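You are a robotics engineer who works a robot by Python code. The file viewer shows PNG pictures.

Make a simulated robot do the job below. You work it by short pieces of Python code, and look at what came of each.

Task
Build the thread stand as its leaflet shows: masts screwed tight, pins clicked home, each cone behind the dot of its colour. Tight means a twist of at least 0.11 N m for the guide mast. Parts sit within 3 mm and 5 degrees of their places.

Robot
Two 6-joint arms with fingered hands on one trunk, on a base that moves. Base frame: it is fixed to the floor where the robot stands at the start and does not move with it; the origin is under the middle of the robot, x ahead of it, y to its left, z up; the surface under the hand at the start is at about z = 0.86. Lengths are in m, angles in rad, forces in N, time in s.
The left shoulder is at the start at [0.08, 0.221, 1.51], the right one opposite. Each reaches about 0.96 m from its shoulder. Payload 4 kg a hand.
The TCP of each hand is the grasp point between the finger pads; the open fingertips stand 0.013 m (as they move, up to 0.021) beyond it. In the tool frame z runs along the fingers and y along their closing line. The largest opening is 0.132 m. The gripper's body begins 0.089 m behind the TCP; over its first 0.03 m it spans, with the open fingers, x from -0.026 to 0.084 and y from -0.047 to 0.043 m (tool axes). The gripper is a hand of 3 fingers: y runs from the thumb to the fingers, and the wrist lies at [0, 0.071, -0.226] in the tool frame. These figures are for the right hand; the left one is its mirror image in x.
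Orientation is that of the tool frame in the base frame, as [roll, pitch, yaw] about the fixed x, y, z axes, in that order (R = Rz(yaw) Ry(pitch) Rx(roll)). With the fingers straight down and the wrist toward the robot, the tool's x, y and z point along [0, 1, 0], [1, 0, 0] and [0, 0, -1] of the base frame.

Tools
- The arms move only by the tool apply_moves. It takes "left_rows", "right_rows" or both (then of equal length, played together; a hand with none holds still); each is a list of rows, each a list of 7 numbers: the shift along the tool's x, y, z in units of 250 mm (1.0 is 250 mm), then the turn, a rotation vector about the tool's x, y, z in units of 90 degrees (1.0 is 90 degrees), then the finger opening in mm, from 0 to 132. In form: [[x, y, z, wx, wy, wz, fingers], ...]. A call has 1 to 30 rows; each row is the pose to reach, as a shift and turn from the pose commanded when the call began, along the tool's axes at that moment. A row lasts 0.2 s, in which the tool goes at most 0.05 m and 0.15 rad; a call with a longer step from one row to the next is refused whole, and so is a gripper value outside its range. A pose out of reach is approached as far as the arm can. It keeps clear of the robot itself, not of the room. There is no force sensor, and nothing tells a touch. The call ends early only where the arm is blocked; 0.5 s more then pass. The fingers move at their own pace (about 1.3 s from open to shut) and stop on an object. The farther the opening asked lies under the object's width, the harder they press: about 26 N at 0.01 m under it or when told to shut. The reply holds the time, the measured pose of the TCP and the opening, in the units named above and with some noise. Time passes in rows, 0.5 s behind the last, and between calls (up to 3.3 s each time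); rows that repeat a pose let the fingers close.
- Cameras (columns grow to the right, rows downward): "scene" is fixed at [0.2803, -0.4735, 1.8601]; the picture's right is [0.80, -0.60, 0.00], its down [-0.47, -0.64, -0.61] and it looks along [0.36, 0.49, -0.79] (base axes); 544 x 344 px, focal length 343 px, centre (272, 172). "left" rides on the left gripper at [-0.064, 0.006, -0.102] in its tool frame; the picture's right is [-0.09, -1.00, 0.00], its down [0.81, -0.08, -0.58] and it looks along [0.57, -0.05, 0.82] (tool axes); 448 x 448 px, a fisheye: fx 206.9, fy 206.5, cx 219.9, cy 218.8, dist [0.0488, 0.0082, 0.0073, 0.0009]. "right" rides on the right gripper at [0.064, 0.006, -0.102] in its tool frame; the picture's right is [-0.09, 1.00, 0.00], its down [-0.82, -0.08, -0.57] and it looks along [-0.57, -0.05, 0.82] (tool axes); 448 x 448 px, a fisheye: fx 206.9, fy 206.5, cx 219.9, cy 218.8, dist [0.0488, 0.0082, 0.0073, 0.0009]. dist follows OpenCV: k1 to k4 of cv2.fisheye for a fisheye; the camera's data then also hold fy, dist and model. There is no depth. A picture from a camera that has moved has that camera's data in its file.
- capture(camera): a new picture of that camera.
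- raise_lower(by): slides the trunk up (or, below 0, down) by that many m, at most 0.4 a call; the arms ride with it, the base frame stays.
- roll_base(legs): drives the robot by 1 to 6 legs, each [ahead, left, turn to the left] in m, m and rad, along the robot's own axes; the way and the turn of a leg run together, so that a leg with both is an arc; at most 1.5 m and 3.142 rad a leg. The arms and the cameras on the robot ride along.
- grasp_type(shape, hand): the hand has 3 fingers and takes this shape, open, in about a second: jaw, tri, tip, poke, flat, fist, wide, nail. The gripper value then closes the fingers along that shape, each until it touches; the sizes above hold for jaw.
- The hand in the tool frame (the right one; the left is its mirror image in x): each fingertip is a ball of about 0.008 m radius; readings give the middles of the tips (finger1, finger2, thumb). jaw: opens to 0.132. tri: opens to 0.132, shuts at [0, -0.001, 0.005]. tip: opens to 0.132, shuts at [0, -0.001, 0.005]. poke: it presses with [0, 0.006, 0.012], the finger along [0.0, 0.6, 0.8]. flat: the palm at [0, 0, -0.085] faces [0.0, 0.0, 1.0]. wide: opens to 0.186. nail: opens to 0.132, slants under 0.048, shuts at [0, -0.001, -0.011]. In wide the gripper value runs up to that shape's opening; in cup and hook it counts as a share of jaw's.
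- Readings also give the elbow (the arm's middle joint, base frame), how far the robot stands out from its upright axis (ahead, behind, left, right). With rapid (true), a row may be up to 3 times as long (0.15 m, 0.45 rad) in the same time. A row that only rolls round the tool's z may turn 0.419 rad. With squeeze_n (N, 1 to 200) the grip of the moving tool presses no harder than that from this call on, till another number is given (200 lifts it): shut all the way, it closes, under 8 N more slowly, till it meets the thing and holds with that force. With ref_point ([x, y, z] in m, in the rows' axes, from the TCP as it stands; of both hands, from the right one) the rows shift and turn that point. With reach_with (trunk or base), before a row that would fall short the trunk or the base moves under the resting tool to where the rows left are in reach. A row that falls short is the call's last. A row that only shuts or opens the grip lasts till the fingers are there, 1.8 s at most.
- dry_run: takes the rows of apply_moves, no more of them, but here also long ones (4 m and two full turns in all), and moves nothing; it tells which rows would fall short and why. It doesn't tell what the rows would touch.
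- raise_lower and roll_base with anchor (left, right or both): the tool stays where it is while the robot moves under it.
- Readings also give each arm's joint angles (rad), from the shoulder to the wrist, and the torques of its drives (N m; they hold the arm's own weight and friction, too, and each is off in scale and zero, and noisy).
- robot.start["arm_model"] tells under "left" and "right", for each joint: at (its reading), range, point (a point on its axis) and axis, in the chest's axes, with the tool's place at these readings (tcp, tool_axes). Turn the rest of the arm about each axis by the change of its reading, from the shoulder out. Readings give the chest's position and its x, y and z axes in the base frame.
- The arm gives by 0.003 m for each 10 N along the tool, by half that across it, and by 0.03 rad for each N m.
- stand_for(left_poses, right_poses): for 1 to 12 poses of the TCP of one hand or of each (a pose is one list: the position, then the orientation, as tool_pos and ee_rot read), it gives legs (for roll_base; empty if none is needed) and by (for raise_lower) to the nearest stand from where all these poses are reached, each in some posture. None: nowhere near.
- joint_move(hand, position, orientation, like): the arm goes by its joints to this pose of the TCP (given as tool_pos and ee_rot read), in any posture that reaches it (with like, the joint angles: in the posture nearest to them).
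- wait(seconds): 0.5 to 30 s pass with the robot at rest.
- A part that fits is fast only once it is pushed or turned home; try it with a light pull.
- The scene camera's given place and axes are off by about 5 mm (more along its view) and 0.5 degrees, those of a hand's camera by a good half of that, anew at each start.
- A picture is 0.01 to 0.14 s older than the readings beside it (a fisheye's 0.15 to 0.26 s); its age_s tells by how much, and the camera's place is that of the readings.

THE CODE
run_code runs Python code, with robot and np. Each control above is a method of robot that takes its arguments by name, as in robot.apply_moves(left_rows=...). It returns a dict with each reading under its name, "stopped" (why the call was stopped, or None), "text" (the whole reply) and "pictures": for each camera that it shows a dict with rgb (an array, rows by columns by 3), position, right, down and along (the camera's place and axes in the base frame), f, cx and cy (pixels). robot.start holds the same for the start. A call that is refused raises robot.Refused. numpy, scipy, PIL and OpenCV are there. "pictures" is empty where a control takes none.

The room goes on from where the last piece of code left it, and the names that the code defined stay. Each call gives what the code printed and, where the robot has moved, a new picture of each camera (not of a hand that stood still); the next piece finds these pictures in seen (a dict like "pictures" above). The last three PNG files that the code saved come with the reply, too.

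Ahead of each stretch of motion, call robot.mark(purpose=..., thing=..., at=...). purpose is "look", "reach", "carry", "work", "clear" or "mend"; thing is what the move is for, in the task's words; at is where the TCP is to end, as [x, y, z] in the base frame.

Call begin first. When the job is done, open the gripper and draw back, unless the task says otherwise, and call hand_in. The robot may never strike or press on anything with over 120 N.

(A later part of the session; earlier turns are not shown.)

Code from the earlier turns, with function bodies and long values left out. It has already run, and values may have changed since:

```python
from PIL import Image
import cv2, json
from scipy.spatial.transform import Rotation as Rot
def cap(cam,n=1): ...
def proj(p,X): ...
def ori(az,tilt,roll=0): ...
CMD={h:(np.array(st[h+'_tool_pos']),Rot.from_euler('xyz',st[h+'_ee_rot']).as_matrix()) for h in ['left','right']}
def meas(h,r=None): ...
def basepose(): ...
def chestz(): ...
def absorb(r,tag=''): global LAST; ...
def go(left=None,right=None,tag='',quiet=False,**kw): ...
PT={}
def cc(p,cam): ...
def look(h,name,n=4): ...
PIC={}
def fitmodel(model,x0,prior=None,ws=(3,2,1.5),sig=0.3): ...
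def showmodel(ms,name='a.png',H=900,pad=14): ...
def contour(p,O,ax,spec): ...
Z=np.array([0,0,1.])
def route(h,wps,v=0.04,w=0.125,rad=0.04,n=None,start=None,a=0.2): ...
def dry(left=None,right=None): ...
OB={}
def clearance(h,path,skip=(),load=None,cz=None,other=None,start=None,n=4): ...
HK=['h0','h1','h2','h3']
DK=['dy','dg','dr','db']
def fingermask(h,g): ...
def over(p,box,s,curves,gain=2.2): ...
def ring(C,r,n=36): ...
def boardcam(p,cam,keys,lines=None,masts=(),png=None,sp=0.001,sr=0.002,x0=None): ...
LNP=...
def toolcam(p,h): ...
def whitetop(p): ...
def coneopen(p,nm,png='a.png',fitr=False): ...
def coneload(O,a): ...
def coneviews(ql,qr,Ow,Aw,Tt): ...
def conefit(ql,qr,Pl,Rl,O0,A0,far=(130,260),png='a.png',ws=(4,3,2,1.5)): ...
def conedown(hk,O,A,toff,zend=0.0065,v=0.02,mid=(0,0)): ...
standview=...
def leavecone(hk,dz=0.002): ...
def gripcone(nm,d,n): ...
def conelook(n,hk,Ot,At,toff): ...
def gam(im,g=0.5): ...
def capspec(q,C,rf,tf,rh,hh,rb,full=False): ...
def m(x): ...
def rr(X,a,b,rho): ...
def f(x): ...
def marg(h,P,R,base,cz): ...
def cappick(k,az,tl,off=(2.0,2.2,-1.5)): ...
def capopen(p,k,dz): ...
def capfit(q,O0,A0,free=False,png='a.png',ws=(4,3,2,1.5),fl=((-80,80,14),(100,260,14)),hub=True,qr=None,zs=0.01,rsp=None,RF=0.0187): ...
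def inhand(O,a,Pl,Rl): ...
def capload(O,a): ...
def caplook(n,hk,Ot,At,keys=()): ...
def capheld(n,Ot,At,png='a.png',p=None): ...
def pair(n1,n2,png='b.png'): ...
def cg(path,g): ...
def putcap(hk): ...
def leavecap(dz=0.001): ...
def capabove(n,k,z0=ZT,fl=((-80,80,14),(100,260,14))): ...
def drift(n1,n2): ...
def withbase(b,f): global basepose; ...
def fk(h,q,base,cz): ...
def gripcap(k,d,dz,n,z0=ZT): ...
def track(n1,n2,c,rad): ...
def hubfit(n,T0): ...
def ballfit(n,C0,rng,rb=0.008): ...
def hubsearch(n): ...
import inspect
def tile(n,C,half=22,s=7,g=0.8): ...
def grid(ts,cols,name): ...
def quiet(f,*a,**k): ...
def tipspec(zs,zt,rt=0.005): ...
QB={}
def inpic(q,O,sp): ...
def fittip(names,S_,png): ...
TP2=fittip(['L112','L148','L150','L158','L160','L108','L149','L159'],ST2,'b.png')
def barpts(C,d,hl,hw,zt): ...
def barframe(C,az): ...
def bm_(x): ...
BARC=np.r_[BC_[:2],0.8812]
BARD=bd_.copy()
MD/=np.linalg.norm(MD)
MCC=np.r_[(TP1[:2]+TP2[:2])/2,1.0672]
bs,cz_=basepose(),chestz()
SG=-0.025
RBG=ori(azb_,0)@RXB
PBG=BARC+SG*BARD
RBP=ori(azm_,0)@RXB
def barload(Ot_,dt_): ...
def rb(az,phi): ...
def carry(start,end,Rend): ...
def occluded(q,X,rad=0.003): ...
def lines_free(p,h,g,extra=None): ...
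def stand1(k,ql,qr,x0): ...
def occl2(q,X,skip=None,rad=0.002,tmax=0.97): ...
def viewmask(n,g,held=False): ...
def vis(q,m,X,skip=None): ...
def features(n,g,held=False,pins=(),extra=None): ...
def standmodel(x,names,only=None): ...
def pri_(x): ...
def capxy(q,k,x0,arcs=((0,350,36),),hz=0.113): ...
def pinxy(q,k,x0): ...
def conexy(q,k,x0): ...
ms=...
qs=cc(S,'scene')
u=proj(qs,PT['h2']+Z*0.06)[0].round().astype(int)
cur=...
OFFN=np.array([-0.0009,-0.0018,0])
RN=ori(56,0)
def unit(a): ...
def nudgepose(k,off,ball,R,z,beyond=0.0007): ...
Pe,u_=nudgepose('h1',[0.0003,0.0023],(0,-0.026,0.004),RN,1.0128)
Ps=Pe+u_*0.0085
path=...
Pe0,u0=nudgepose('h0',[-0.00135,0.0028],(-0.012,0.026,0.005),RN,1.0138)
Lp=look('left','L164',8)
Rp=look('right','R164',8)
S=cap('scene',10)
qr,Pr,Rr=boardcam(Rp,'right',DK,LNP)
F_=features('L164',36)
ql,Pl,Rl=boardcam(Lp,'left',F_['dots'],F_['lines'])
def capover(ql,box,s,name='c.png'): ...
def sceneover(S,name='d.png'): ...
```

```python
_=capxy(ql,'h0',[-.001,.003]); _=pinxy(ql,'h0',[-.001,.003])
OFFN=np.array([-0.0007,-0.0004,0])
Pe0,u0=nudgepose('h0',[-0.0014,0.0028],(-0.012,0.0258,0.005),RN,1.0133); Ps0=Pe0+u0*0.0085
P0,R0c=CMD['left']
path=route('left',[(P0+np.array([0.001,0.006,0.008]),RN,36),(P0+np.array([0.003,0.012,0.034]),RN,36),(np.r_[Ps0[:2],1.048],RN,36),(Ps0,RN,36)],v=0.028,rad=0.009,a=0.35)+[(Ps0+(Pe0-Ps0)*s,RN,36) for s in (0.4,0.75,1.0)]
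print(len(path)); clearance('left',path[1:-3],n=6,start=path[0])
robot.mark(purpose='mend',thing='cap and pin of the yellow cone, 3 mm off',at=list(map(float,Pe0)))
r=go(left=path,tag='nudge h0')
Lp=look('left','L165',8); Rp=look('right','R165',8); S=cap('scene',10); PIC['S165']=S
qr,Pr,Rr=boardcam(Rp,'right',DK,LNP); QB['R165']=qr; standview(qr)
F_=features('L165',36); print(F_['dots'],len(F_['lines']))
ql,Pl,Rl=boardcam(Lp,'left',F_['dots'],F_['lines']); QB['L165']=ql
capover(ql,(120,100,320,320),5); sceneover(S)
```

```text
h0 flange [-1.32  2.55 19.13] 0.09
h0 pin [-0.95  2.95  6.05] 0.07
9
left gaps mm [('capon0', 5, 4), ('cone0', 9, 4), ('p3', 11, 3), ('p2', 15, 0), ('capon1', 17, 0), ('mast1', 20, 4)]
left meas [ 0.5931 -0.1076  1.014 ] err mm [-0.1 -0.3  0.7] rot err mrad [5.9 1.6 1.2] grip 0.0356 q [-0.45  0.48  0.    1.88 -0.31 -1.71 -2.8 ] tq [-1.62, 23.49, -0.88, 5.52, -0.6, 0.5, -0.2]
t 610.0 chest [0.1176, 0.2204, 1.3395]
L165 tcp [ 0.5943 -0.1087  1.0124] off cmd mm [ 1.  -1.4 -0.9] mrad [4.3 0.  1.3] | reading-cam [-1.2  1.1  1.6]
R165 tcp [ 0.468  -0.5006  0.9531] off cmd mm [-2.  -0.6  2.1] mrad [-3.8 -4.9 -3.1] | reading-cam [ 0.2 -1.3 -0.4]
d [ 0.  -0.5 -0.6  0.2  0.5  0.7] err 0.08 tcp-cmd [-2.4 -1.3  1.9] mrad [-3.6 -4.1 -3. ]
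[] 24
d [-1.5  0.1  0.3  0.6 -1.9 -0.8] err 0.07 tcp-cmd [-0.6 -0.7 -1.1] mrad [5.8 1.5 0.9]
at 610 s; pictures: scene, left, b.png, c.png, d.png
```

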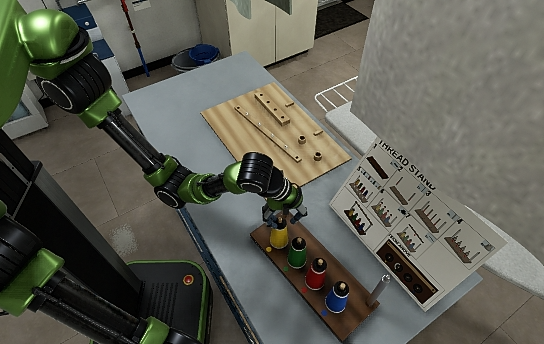

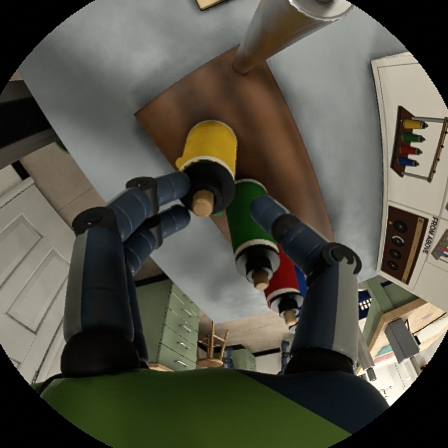

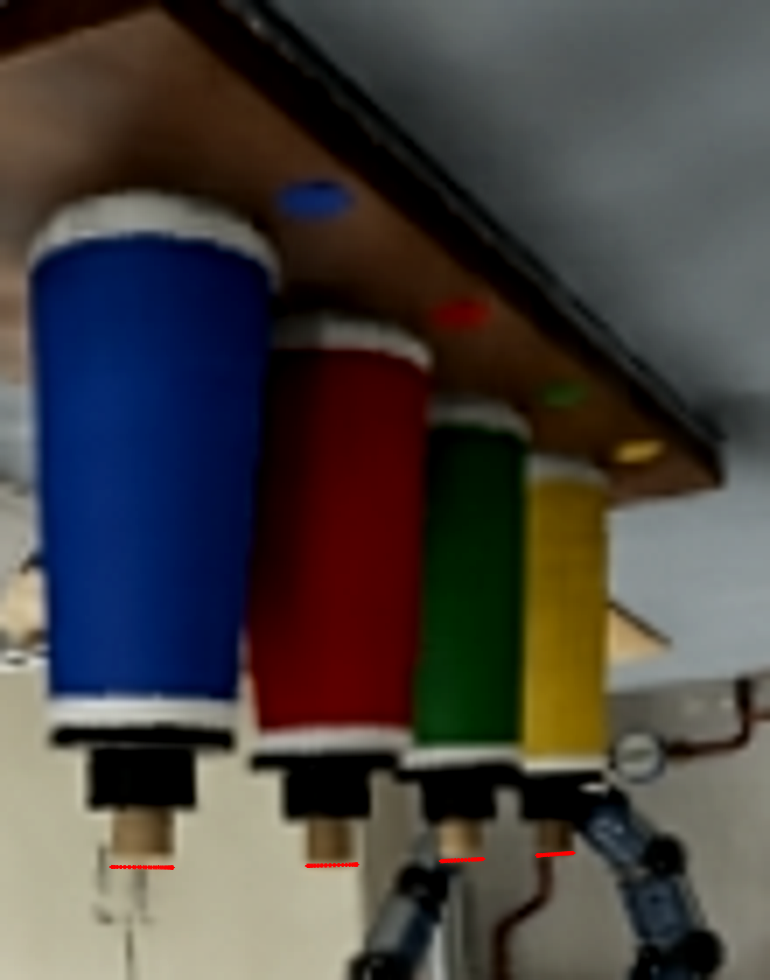

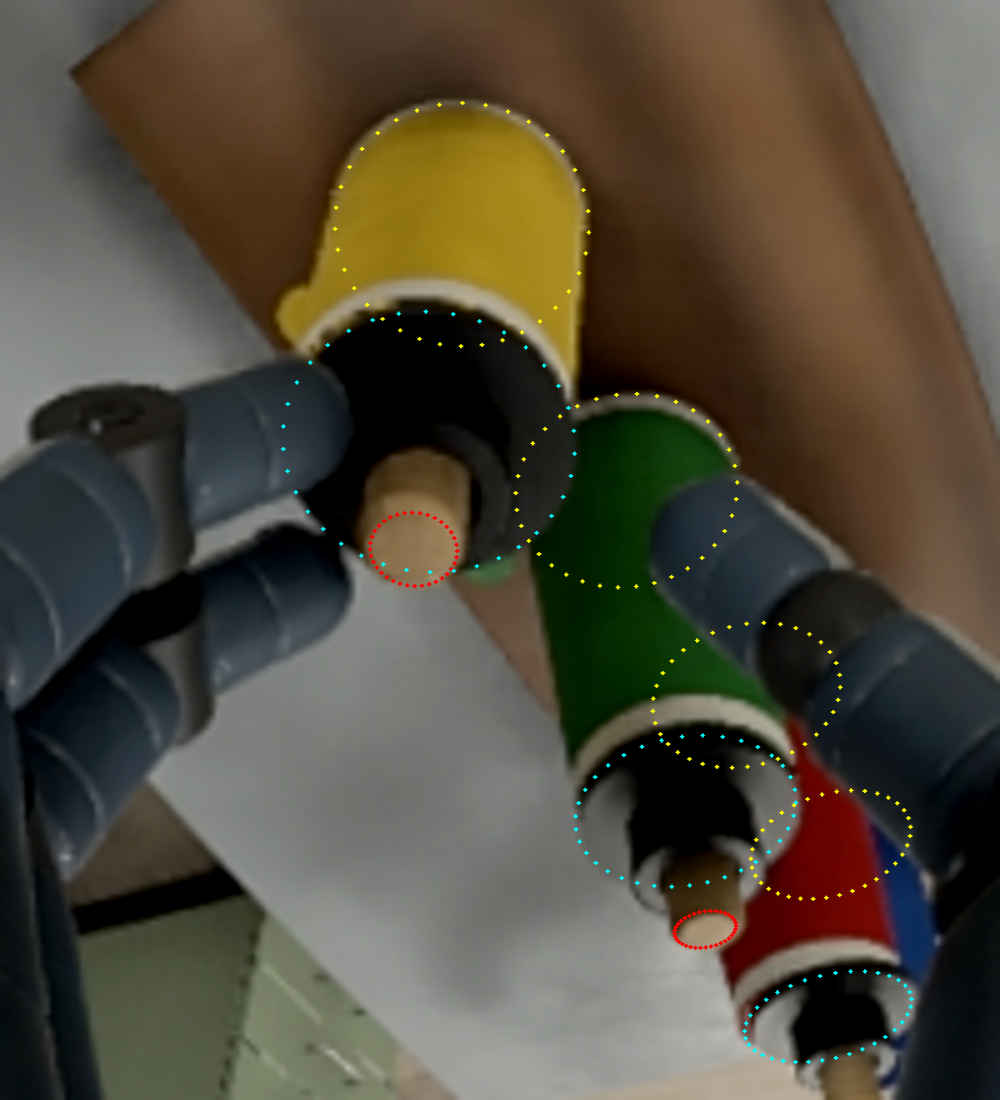

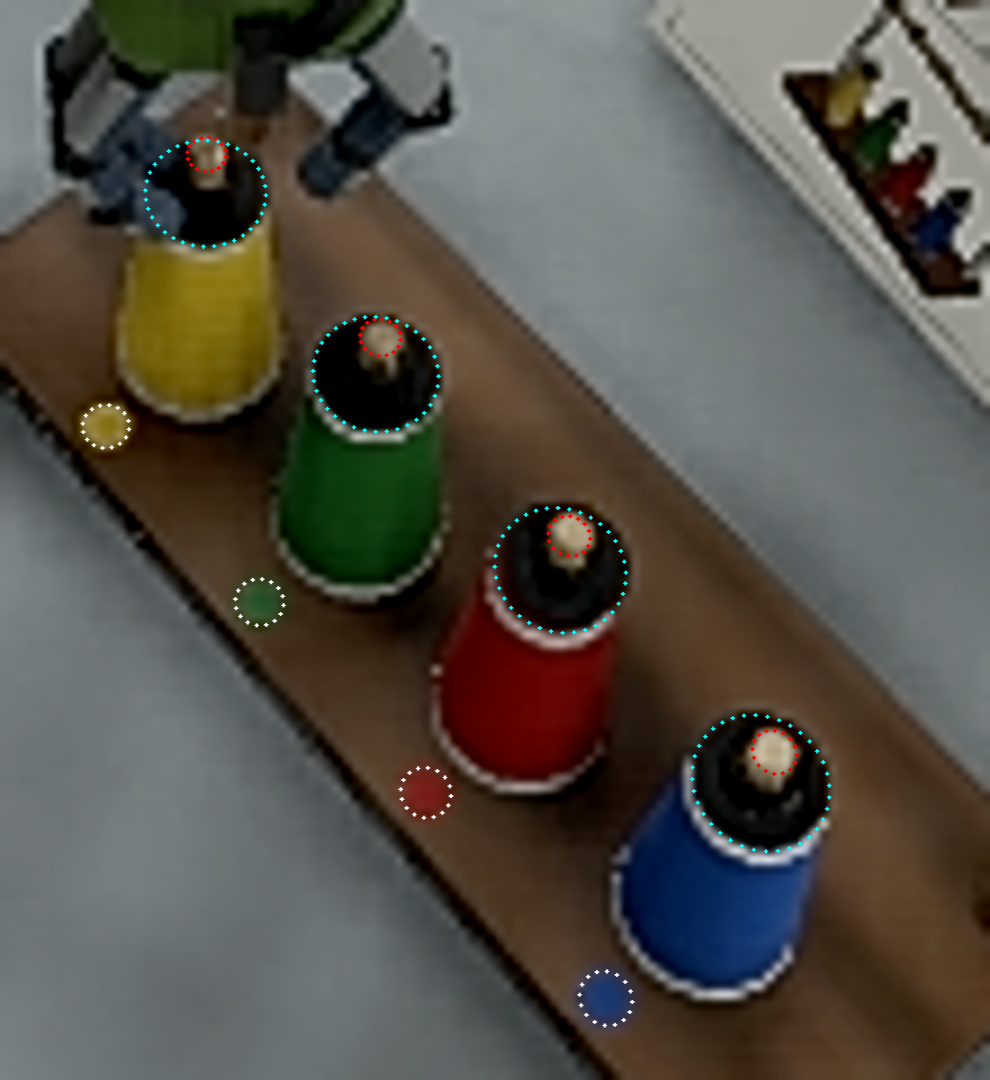

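```python
P0,R0c=CMD['left']; bs,cz_=basepose(),chestz()
up_=[(P0+u0*0.004+Z*0.003,RN,36),(P0+u0*0.007+Z*0.014,RN,36),(P0+u0*0.010+Z*0.029,RN,36)]
wps=[((0.574,-0.065,1.047),ori(62,0),38),((0.572,0.03,1.03),ori(74,0),40),((0.68,0.15,0.985),ori(86,0),42),(PBG+np.array([-0.02,-0.02,0.05]),RBG,42),(PBG+Z*0.028,RBG,42)]
path=up_+route('left',wps,v=0.045,rad=0.03,start=up_[-1],a=0.25)
print(len(path)); clearance('left',path[1:],start=path[0],n=6)
print([round(marg('left',p[0],p[1],bs,cz_)[0]) for p in path])
if dry(left=path):
    robot.mark(purpose='clear',thing='cap on the yellow cone',at=list(map(float,up_[-1][0])))
    r=go(left=path[:3],tag='leave h0',quiet=True)
    robot.mark(purpose='reach',thing='guide bar',at=list(map(float,PBG)))
    r=go(left=path[3:],tag='to bar')
    Lp=look('left','L166',8); S=cap('scene',10); PIC['S166']=S; sceneover(S)
    Image.fromarray(over(cc(Lp,'left'),(0,0,448,380),3,[(barpts(BARC,BARD,0.195,0.011,0.8812),(0,255,255))],1.0)).save('a.png')
```

```text
18
left gaps mm [('capon0', 7, 0), ('p3', 9, 0), ('mast1', 14, 5), ('bar', 14, 16), ('cone0', 17, 0), ('table', 28, 16)]
[39, 38, 35, 38, 29, 21, 14, 14, 22, 31, 41, 36, 30, 24, 19, 15, 12, 9]
left rows 18 bad 0 max step [0.0431 0.0884]
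['every row is in reach']
left meas [0.8396 0.2852 0.9092] err mm [ 0.4  0.1 -1.2] rot err mrad [ 7.   0.8 -0.8] grip 0.0407 q [ 0.48  0.32  0.    1.79 -0.14 -1.45 -2.96] tq [-1.78, 19.19, -0.51, 6.85, -0.53, 0.33, -0.19]
t 615.3 chest [0.1193, 0.2211, 1.3403]
L166 tcp [0.8408 0.2832 0.9087] off cmd mm [ 1.6 -1.9 -1.7] mrad [4.4 0.1 3.4] | reading-cam [-1.2  2.   0.5]
at 615 s; pictures: scene, left, d.png, a.png
```

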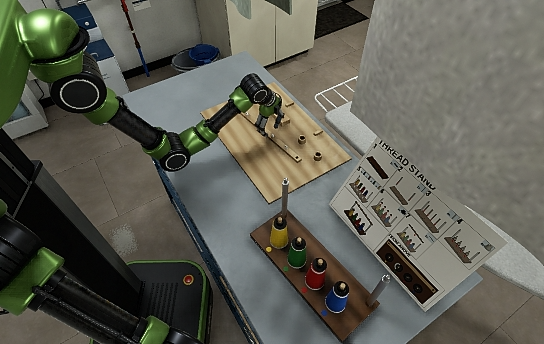

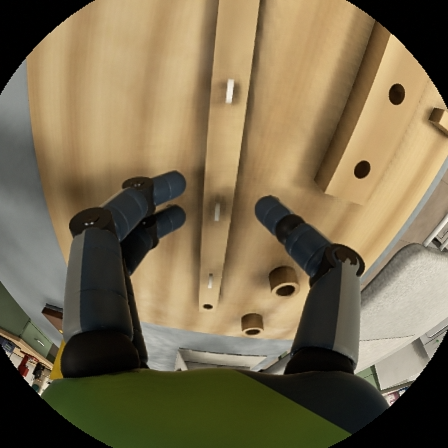

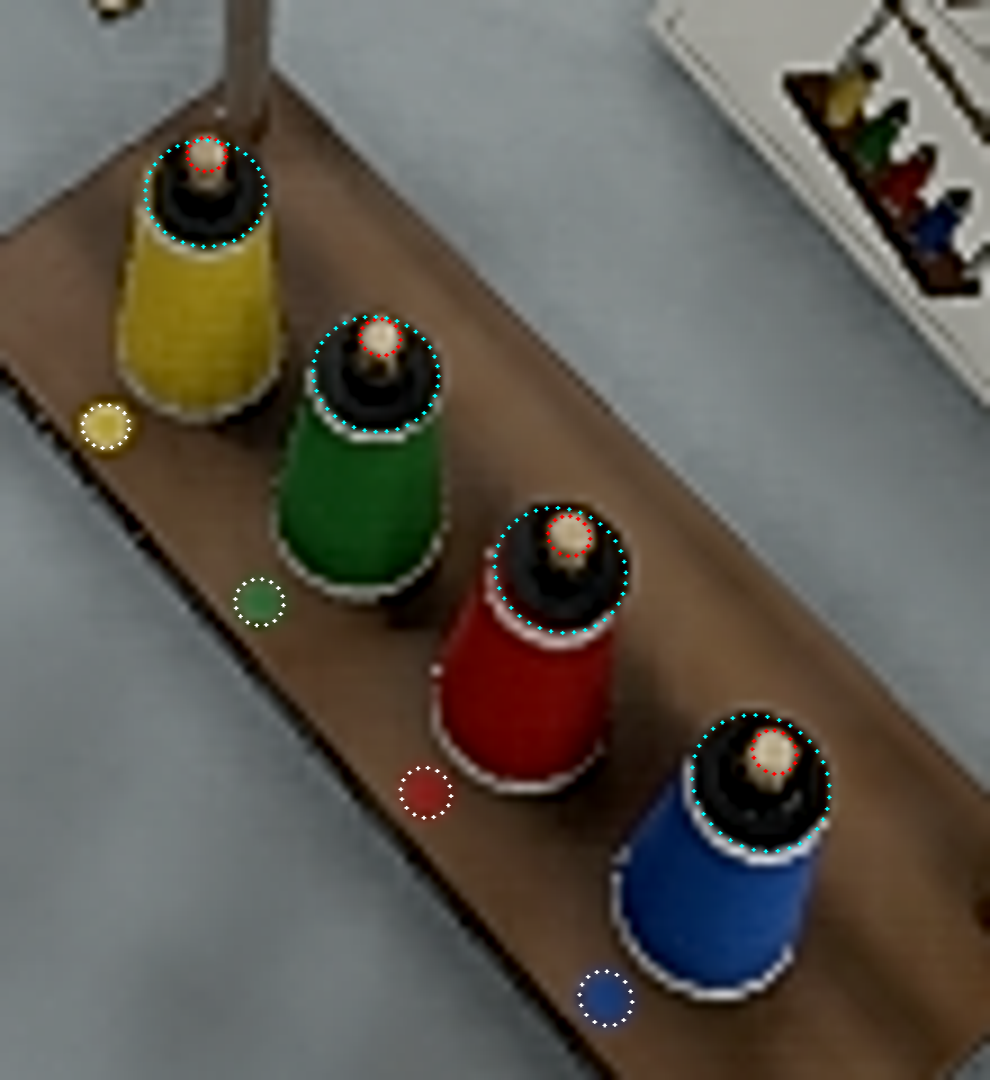

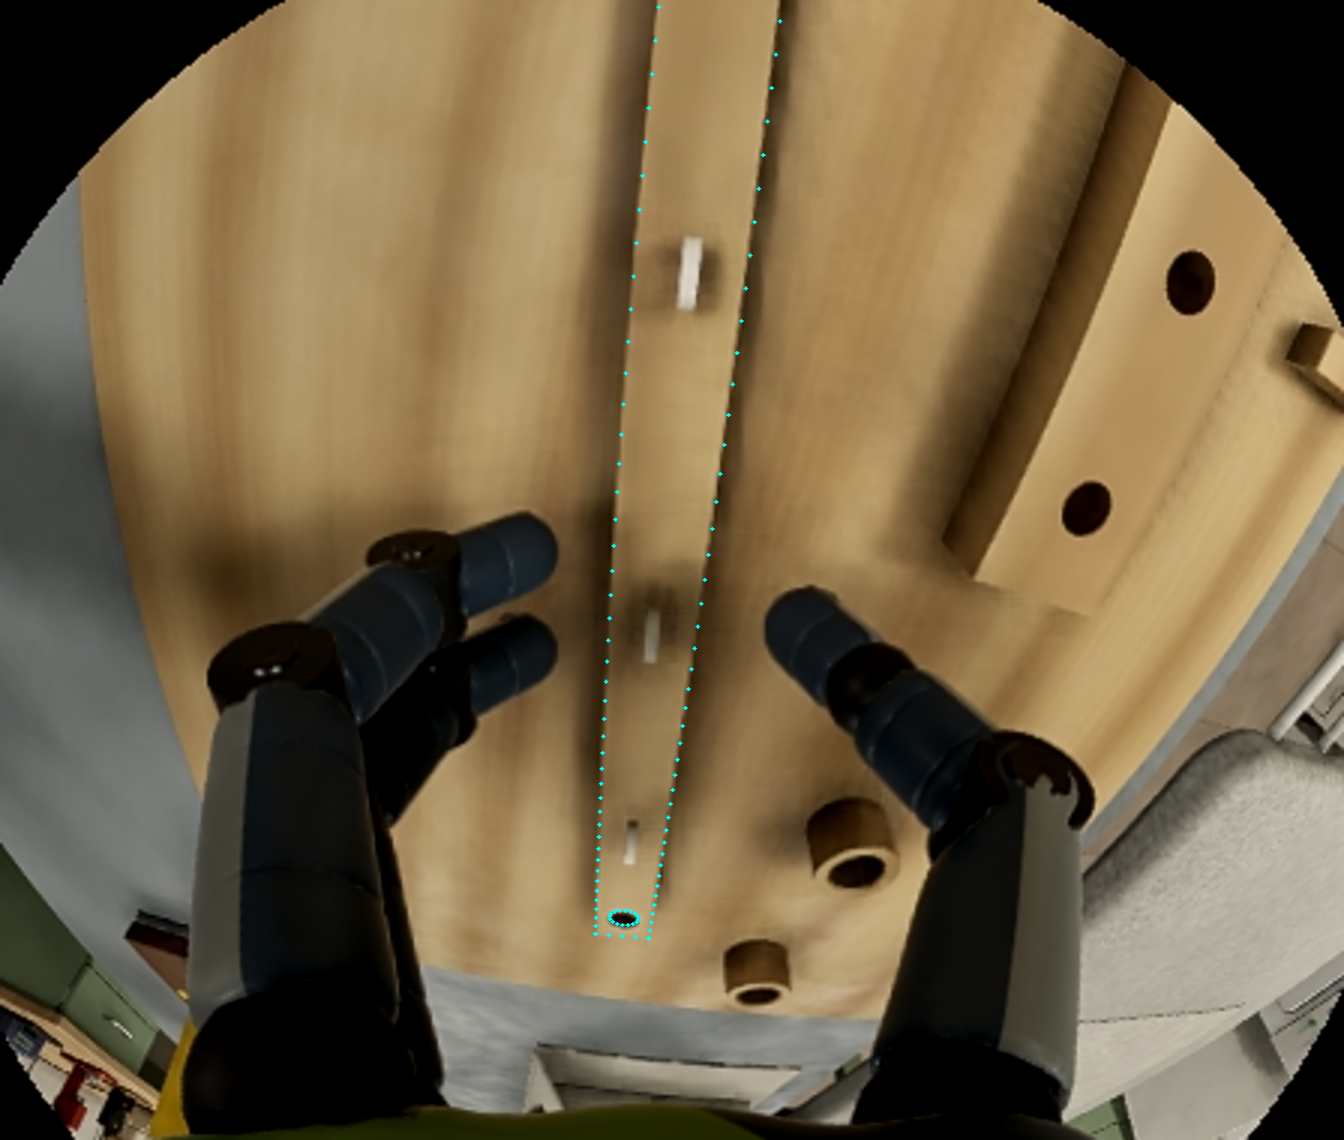

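```python
EYE=[0.0075,0.0072]
def baraxes(x):
    R=Rot.from_rotvec([x[5],x[4],x[3]]).as_matrix(); return np.array(x[:3]),R@[-1,0,0],R@[0,1,0],R@[0,0,-1]   # top centre, toward the left end, across, up (tool frame)
def barspec(qt,x,m=None,eye=None):
    C,d,n,u=baraxes(x); sp=[]; eye=eye or EYE
    for i,t0 in enumerate(np.arange(-0.19,0.085,0.0125)):
        for s in (1,-1):
            if m is None or m[(i,s)]: sp.append(('l',C+t0*d+s*0.011*n,C+(t0+0.009)*d+s*0.011*n,3))
    o=[(qt,C,u,sp),(qt,C-0.18*d,u,[('c',0,0.0057,0,345,24)])]
    for e_ in (0.04,):
        E=C+e_*d+u*eye[1]; v=qt['position']-E; v-=n*(v@n); L=np.linalg.norm(v); e1=v/L; e2=np.cross(n,e1); a=np.arccos(eye[0]/L)
        o.append((qt,E,u,[('l',E+eye[0]*(np.cos(a)*e1+s*np.sin(a)*e2)-0.001*n,E+eye[0]*(np.cos(a)*e1+s*np.sin(a)*e2)+0.001*n,4) for s in(1,-1)]))
    return o
def barfit(p,x0,g,png='a.png',free_eye=False,pitch=None):
    qt=toolcam(p,'left'); fm=fingermask('left',g); C,d,n,u=baraxes(x0); m={}
    for i,t0 in enumerate(np.arange(-0.19,0.085,0.0125)):
        for s in (1,-1):
            uv=proj(qt,[C+t*d+s*0.011*n for t in (t0,t0+0.009)]).round().astype(int); m[(i,s)]=bool((uv>4).all() and not fm[uv[:,1],uv[:,0]].any())
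    mod=lambda x:barspec(qt,x[:6],m,[x[6],EYE[1]])
    pr_=lambda x:np.r_[(x[5]-x0[5])/0.003,(x[6]-EYE[0])/0.001,[] if pitch is None else (x[4]-pitch)/0.002]
    x,sd,e=fitmodel(mod,np.r_[x0,EYE[0]],prior=pr_,ws=(3,2,1.5,1.2)); print('bar in tool',(x*1000).round(1),'sd',(sd*1000).round(2),round(e,2))
    if png:
        im=np.array(Image.fromarray(p['rgb'][:360,170:280]).resize((440,1440),Image.BICUBIC))
        for mm in mod(x):
            for u_ in (((contour(*mm)[0]+.5-[170,0])*4-.5)*16).round().astype(int): cv2.circle(im,tuple(map(int,u_)),20,(0,255,255),-1,cv2.LINE_AA,4)
        Image.fromarray(np.hstack([im[:720],im[720:]])).save(png)
    return x[:6]
def bar_in_tool(P,R,C=None,d=None):
    C=BARC if C is None else C; d=BARD if d is None else d
    M=np.stack([-R.T@d,R.T@np.cross(Z,d),-R.T@Z],1); rv=Rot.from_matrix(M).as_rotvec(); return np.r_[R.T@(C-P),rv[2],rv[1],rv[0]]
Pm_,Rm_=meas('left'); x0=bar_in_tool(*Lp['tcp']); print((x0*1000).round(1),(bar_in_tool(Pm_,Rm_)*1000).round(1))
XB=barfit(Lp,x0,41)
```

```text
[-26.9   0.7  27.6   3.4   4.3  26. ] [-24.7  -0.3  28.2  -0.7   7.   26.6]
bar in tool [-24.9   1.   29.    1.7  10.   26.1   6.8] sd [0.06 0.02 0.26 0.3  1.52 2.99 0.06] 0.12
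at 615 s; pictures: a.png
```

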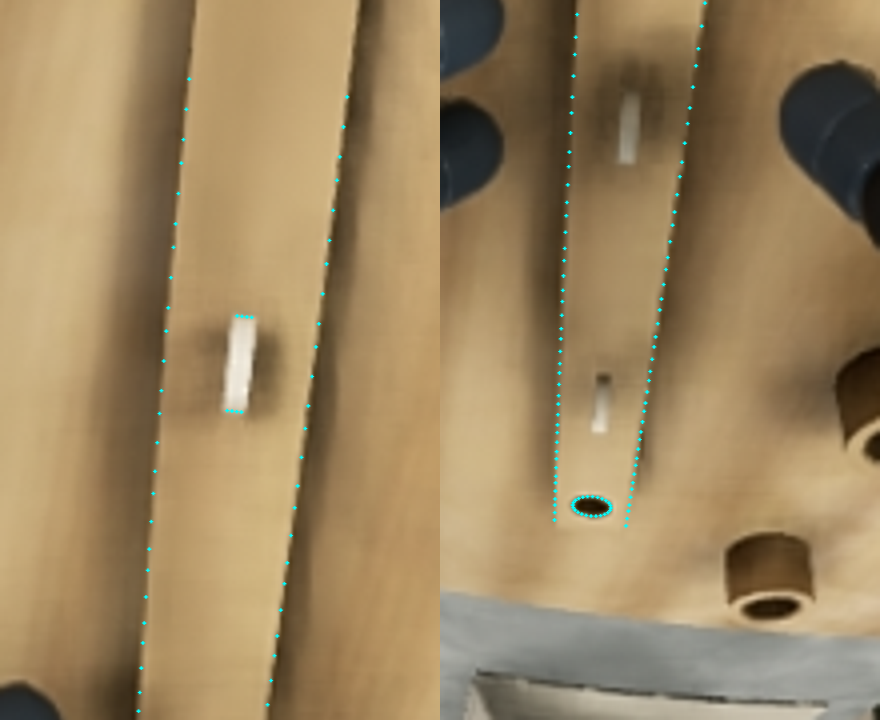

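```python
src_=inspect.getsource(barspec).replace('0.011*n','HWB*n'); HWB=0.0109; EYE=[0.0068,0.0068]; exec(src_)
XB=barfit(Lp,x0,41,png=None)
P0,R0c=CMD['left']; C,d,n,u=baraxes(XB); Pm_,Rm_=meas('left')
Cw=Rm_@(C-SG*d*(-1)); print('grip point of the bar from the TCP, world mm',(Cw*1000).round(1))
mv=Cw-Rm_@np.array([0,0,0.0015]); print(mv*1000)
P1=P0+mv
path=[(P0+mv*s,R0c,g) for s,g in ((0.3,38),(0.7,34),(0.93,32),(1.0,32))]
robot.mark(purpose='reach',thing='guide bar',at=list(map(float,P1)))
r=go(left=path,tag='bar down'); print(r['left_fingertips'])
Lp=look('left','L167',8); x0=XB.copy(); x0[:3]-=Rm_.T@mv
XB=barfit(Lp,x0,32)
```

```text
bar in tool [-24.9   1.   27.9   1.5   4.   26.1   6.6] sd [0.06 0.02 0.25 0.29 1.49 2.99 0.06] 0.11
grip point of the bar from the TCP, world mm [ -1.8  -0.1 -27.7]
[ -1.7676  -0.0599 -26.2289]
left meas [0.8382 0.2845 0.8839] err mm [ 0.8 -0.5 -0.3] rot err mrad [ 7.   0.8 -0.8] grip 0.0303 q [ 0.48  0.29  0.    1.75 -0.14 -1.38 -2.95] tq [-1.13, 19.13, -0.87, 6.84, -0.43, 0.44, -0.28]
t 616.6 chest [0.1192, 0.2211, 1.3403]
[[-0.0118, 0.0243, 0.0046], [0.0131, 0.0232, 0.0066], [-0.0001, -0.0238, 0.0039]]
L167 tcp [0.8399 0.2847 0.8842] off cmd mm [ 2.4 -0.3 -0. ] mrad [4.8 0.5 1.3] | reading-cam [-1.7 -0.2 -0.3]
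bar in tool [-25.   -0.6   2.8   2.3   5.9  26.    6.7] sd [0.05 0.02 0.18 0.27 1.08 2.98 0.05] 0.11
at 617 s; pictures: scene, left, a.png
```

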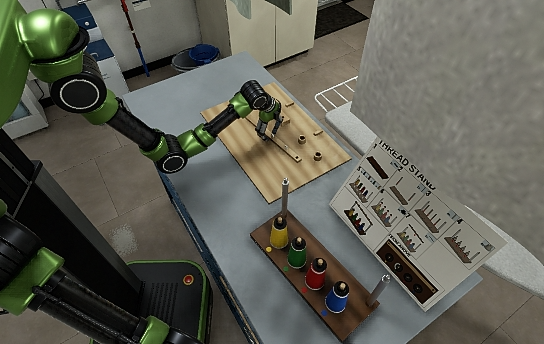

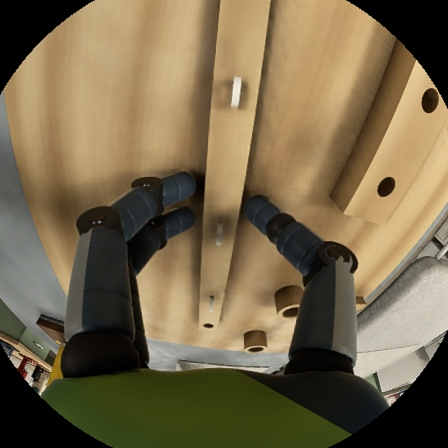

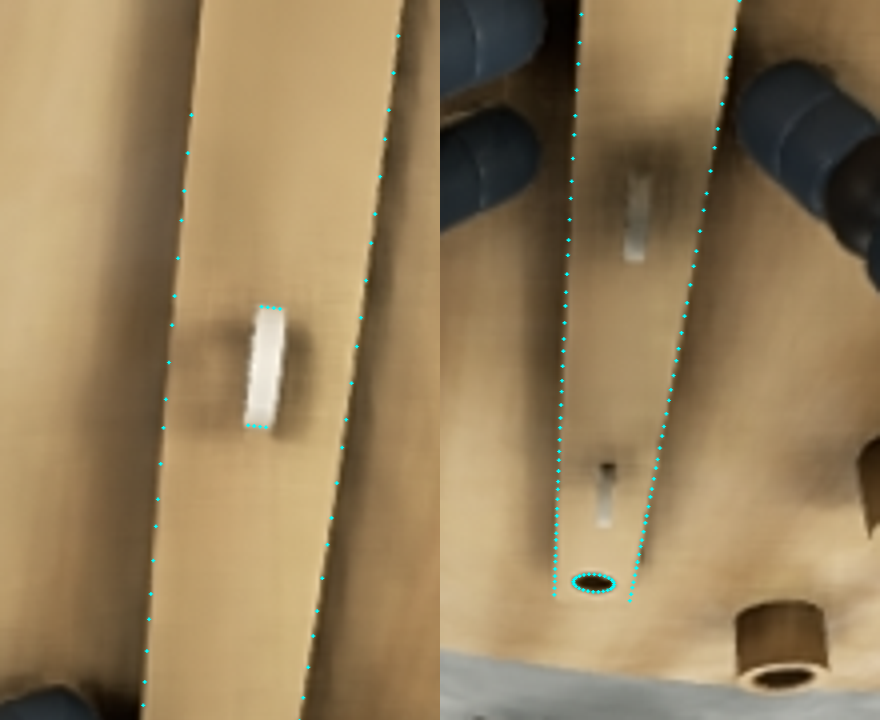

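```python
P0,R0c=CMD['left']; P1=P0-Z*0.0022+np.array([0.0003,0,0])
r=go(left=[(P1,R0c,30),(P1,R0c,10)],tag='bar close',squeeze_n=15); print(r['left_fingertips'])
Lp=look('left','L168',8); x0=XB.copy(); x0[2]-=0.002
XB=barfit(Lp,x0,21); Image.fromarray(gam(Lp['rgb'][150:260,150:290],0.6)).resize((1120,880),Image.BICUBIC).save('b.png')
```

```text
left meas [0.838  0.2856 0.8821] err mm [0.3 0.6 0.1] rot err mrad [ 5.   0.7 -0.8] grip 0.0231 q [ 0.48  0.29  0.    1.74 -0.14 -1.38 -2.95] tq [-0.8, 19.13, -0.87, 6.22, -0.4, 0.17, -0.3]
t 617.6 chest [0.1193, 0.2211, 1.3403]
[[-0.0124, 0.0174, 0.0043], [0.0117, 0.0165, 0.0043], [0.0003, -0.016, 0.0025]]
L168 tcp [0.8395 0.2852 0.8804] off cmd mm [ 1.7  0.2 -1.6] mrad [ 5.7  0.7 -0.1] | reading-cam [-1.5  0.4  1.7]
bar in tool [-24.4   0.9  -0.1   2.2   4.7  26.    6.7] sd [0.05 0.02 0.18 0.27 1.08 2.98 0.05] 0.11
at 618 s; pictures: scene, left, a.png, b.png
```

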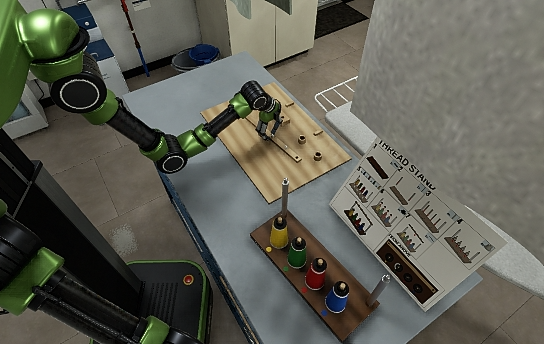

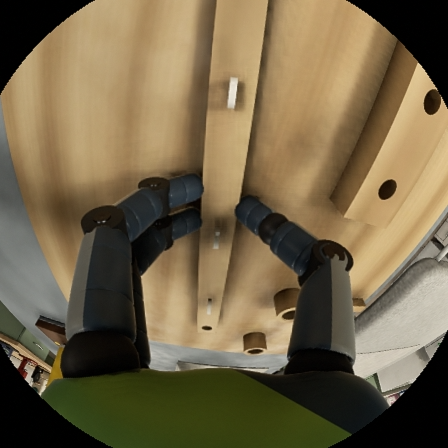

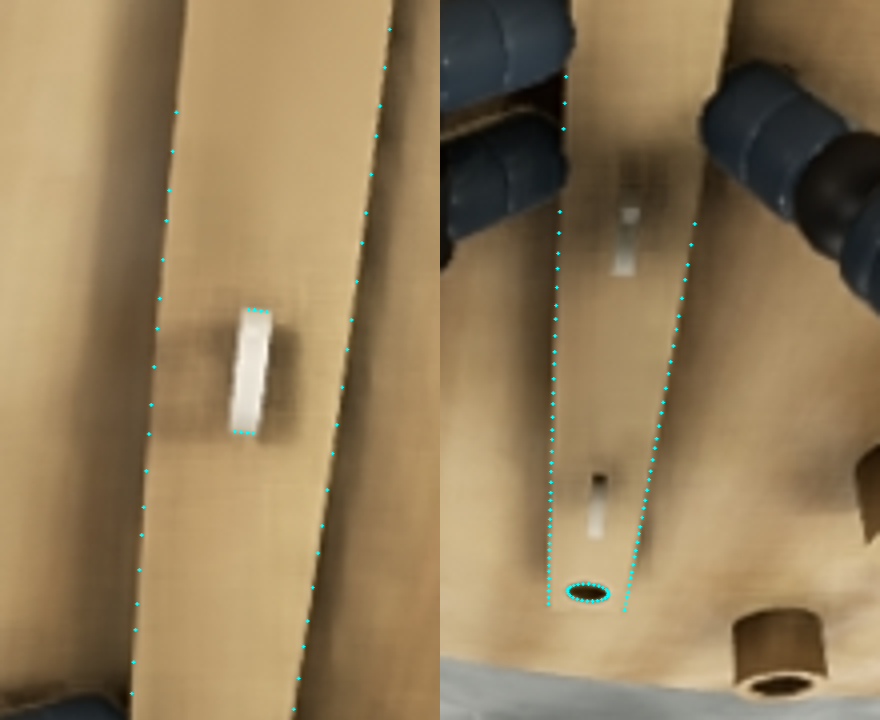

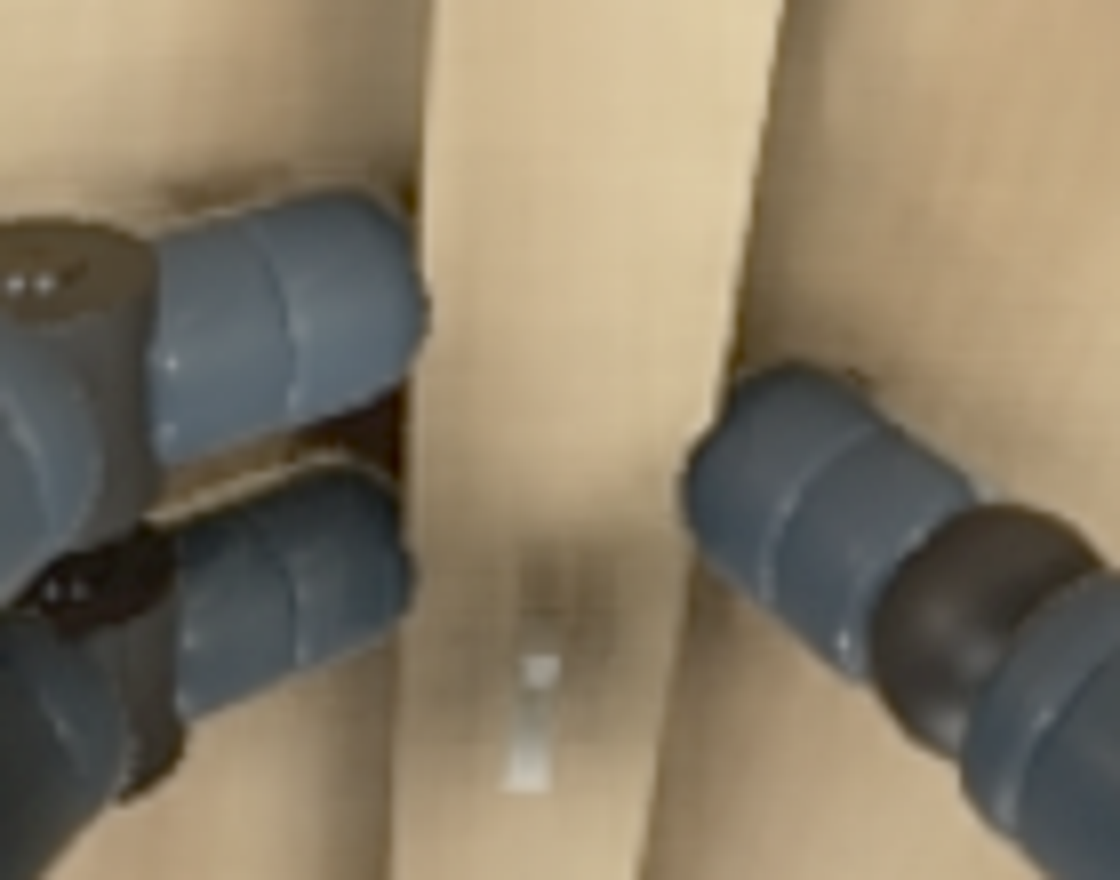

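```python
P0,R0c=CMD['left']; XB0=XB.copy()
robot.mark(purpose='carry',thing='guide bar',at=list(map(float,MCC+SG*MD+Z*0.012)))
r=go(left=[(P0+Z*d/1000,R0c,10) for d in (3,9,16,21)],tag='bar lift'); print(r['left_fingertips'])
Lp=look('left','L169',8)
XB=barfit(Lp,XB0,21); Image.fromarray(gam(Lp['rgb'][150:260,150:290],0.6)).resize((1120,880),Image.BICUBIC).save('b.png')
```

```text
left meas [0.8384 0.2843 0.903 ] err mm [ 0.7 -0.7  0. ] rot err mrad [ 5.   0.7 -0.8] grip 0.0228 q [ 0.48  0.31  0.    1.78 -0.14 -1.43 -2.96] tq [-1.25, 21.04, -0.94, 7.04, -0.47, 0.38, -0.28]
t 618.9 chest [0.1193, 0.2211, 1.3403]
[[-0.0124, 0.0174, 0.0043], [0.0117, 0.0165, 0.0043], [0.0003, -0.016, 0.0025]]
L169 tcp [0.8404 0.2844 0.9028] off cmd mm [ 2.6 -0.6 -0.2] mrad [ 3.2 -0.7  2.3] | reading-cam [-2.  -0.1  0.2]
bar in tool [-24.4   1.    0.7  -1.7  27.2  26.2   6.7] sd [0.05 0.03 0.2  0.32 1.2  2.98 0.05] 0.12
at 619 s; pictures: scene, left, a.png, b.png
```

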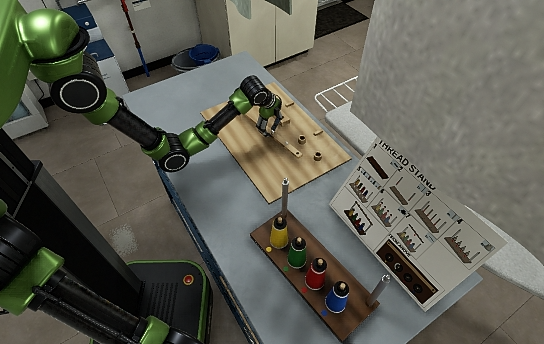

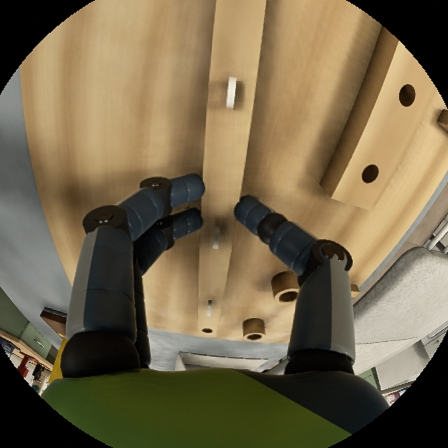

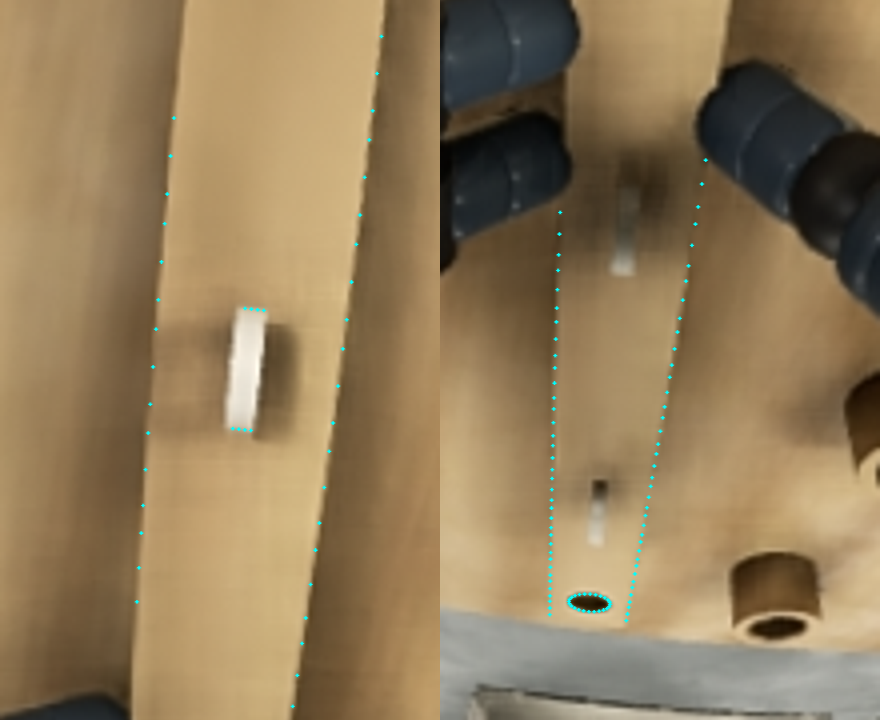

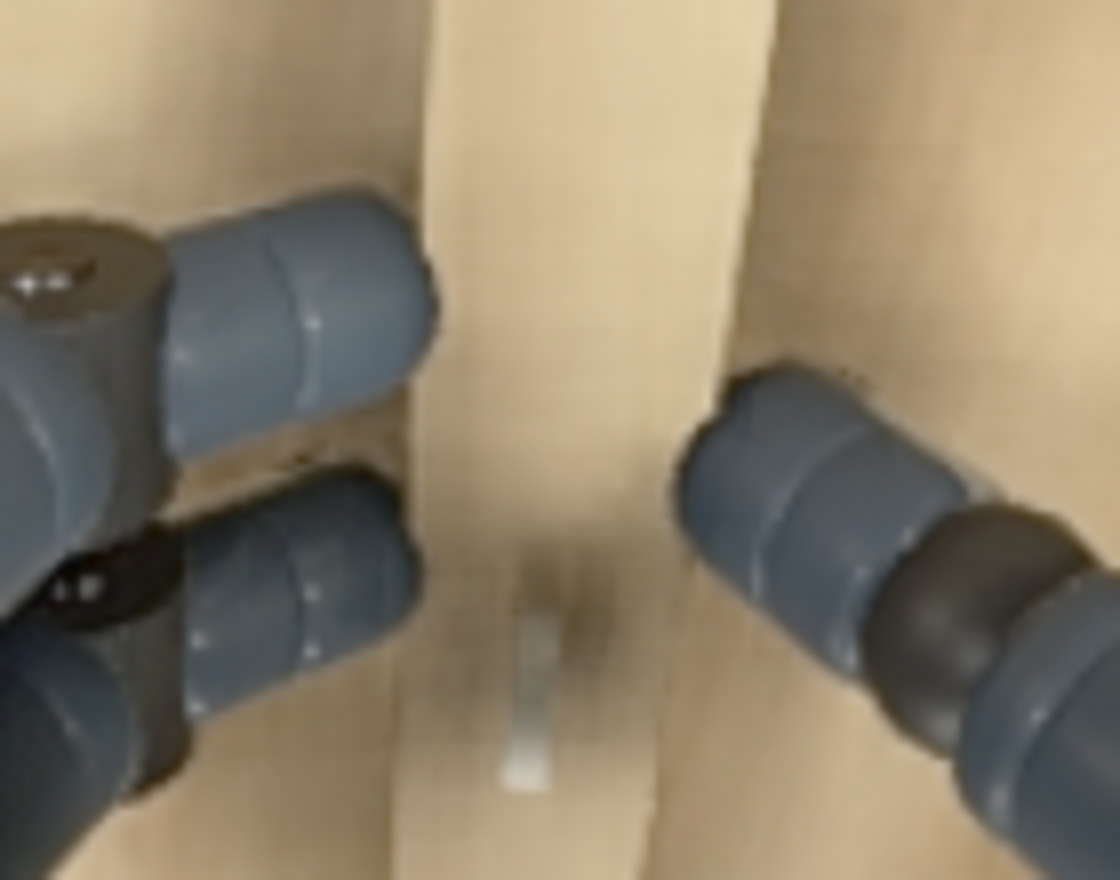

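```python
r=robot.wait(seconds=1.5); absorb(r,'wait'); print(r['left_grip_width'],r['left_fingertips'])
Lp=look('left','L170',8); XB1=XB.copy()
XB=barfit(Lp,XB1,21,png=None); print(track('L169','L170',(207,330),7))
```

```text
0.0228 [[-0.0124, 0.0174, 0.0043], [0.0117, 0.0165, 0.0043], [0.0003, -0.016, 0.0025]]
L170 tcp [0.8401 0.2846 0.9029] off cmd mm [ 2.4 -0.4 -0.1] mrad [3.1 0.  2.4] | reading-cam [-2.  -0.   0.1]
bar in tool [-24.4   1.    0.7  -1.8  28.   26.4   6.7] sd [0.05 0.03 0.2  0.32 1.2  2.98 0.05] 0.12
[0.039 0.073 0.006]
at 620 s; pictures: scene
```

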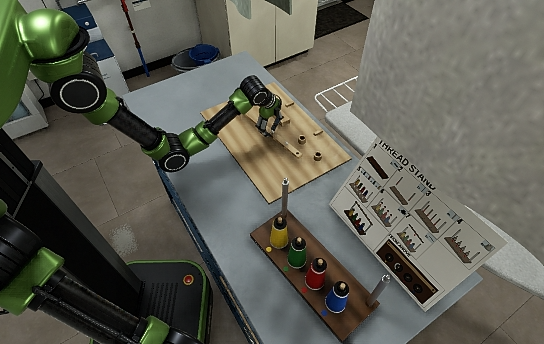

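```python
ZTIP=1.0855; ZSH=1.0672
def barends(P,R,xb):
    C,d,n,u=baraxes(xb); return [P+R@(C+s*0.18*d-0.012*u) for s in (1,-1)]      # under sides of the left and right holes
def bartarget(xb,EL,ER):
    C,d,n,u=baraxes(xb); D=(EL-ER)/np.linalg.norm(EL-ER); N=np.cross(Z,D); N/=np.linalg.norm(N); U=np.cross(D,N)
    R=np.stack([D,N,U],1)@np.stack([d,np.cross(u,d),u],1).T; return (EL+ER)/2-R@(C-0.012*u),R
TL=np.r_[0.6538,-0.0370,ZTIP]; TR=np.r_[0.6665,-0.3976,ZTIP]
ROFF=Rot.from_rotvec([0.004,0.002,0.001]).as_matrix(); POFF=np.array([-0.001,-0.0012,-0.001])
off_=np.array([0.032,0.002,0.022]); PV,RV_=bartarget(XB,TL+off_,TR+off_); RV_=ROFF.T@RV_; PV=PV-POFF
P0,R0c=CMD['left']; dR=RV_@RBP.T; print(PV,Rot.from_matrix(dR).as_rotvec()*1000)
wps=[(P0+Z*0.025,R0c,10),((0.825,0.25,1.0),dR@rb(94,0),10),((0.80,0.17,1.085),dR@rb(94,3),10),((0.775,0.06,1.12),dR@rb(93,3),10),((0.735,-0.12,1.124),dR@rb(92,0),10),(PV,RV_,10)]
path=route('left',wps,v=0.034,rad=0.04,a=0.4); print(len(path))
C,d,n,u=baraxes(XB); BLOAD=(barload(C,d),22)
clearance('left',path,skip=('bar',),load=BLOAD,n=6); bs,cz_=basepose(),chestz()
print([round(marg('left',p[0],p[1],bs,cz_)[0]) for p in path]); print(np.round([np.linalg.norm(b[0]-a[0])*1000 for a,b in zip([(P0,)]+path,path)]))
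dry(left=path)
```

```text
[ 0.695  -0.2384  1.1205] [23.9062 -0.8129 -2.7456]
28
left gaps mm [('table', 14, 0), ('mast1', 23, 27), ('mast2', 25, 27), ('rack', 43, 0), ('cup2', 50, 0), ('cup1', 53, 0)]
[10, 10, 10, 11, 12, 14, 16, 19, 21, 24, 27, 27, 23, 21, 21, 22, 24, 26, 29, 33, 36, 40, 44, 48, 52, 53, 45, 38]
[ 9. 11. 14. 16. 18. 20. 23. 25. 27. 29. 31. 33. 33. 33. 33. 33. 33. 32. 30. 27. 25. 23. 21. 18. 16. 14. 12.  9.]
left rows 28 bad 0 max step [0.0333 0.0127]
['every row is in reach']
at 620 s; pictures: scene
```

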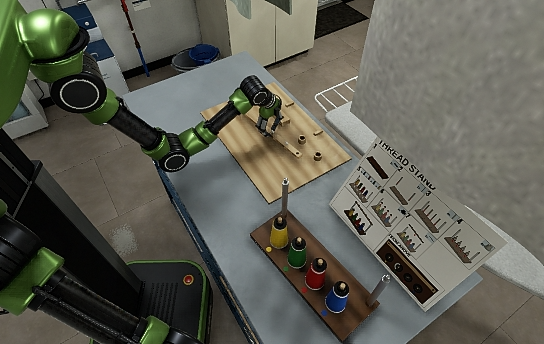

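```python
r=go(left=path,tag='bar carry'); print(r['left_fingertips'])
Lp=look('left','L171',10); Rp=look('right','R171',8); S=cap('scene',10); PIC['S171']=S
XB1=XB.copy(); XB=barfit(Lp,XB1,21)
Image.fromarray(gam(Lp['rgb'],0.8)).resize((1344,1344),Image.BICUBIC).save('b.png')
```

```text
left meas [ 0.6956 -0.2388  1.1208] err mm [ 0.6 -0.4  0.3] rot err mrad [ 1.3 -3.9  0.6] grip 0.0221 q [-0.45  1.15  0.    0.92 -0.62 -1.71 -2.24] tq [-0.87, 34.86, -1.05, 6.92, -0.89, 0.17, -0.3]
t 627.4 chest [0.1191, 0.2186, 1.3393]
[[-0.0124, 0.0174, 0.0043], [0.0117, 0.0165, 0.0043], [0.0004, -0.017, 0.0034]]
L171 tcp [ 0.6966 -0.2394  1.1207] off cmd mm [ 1.7 -0.9  0.2] mrad [ 0.4 -3.9  0.9] | reading-cam [-1.   0.6  0.1]
R171 tcp [ 0.4681 -0.5004  0.9538] off cmd mm [-1.9 -0.4  2.8] mrad [-3.3 -3.4 -2.8] | reading-cam [ 1.1 -2.3 -1.1]
bar in tool [-24.3   0.8   1.   -1.3  34.3  26.7   6.9] sd [0.05 0.03 0.2  0.3  1.21 2.98 0.05] 0.12
at 627 s; pictures: scene, left, a.png, b.png
```

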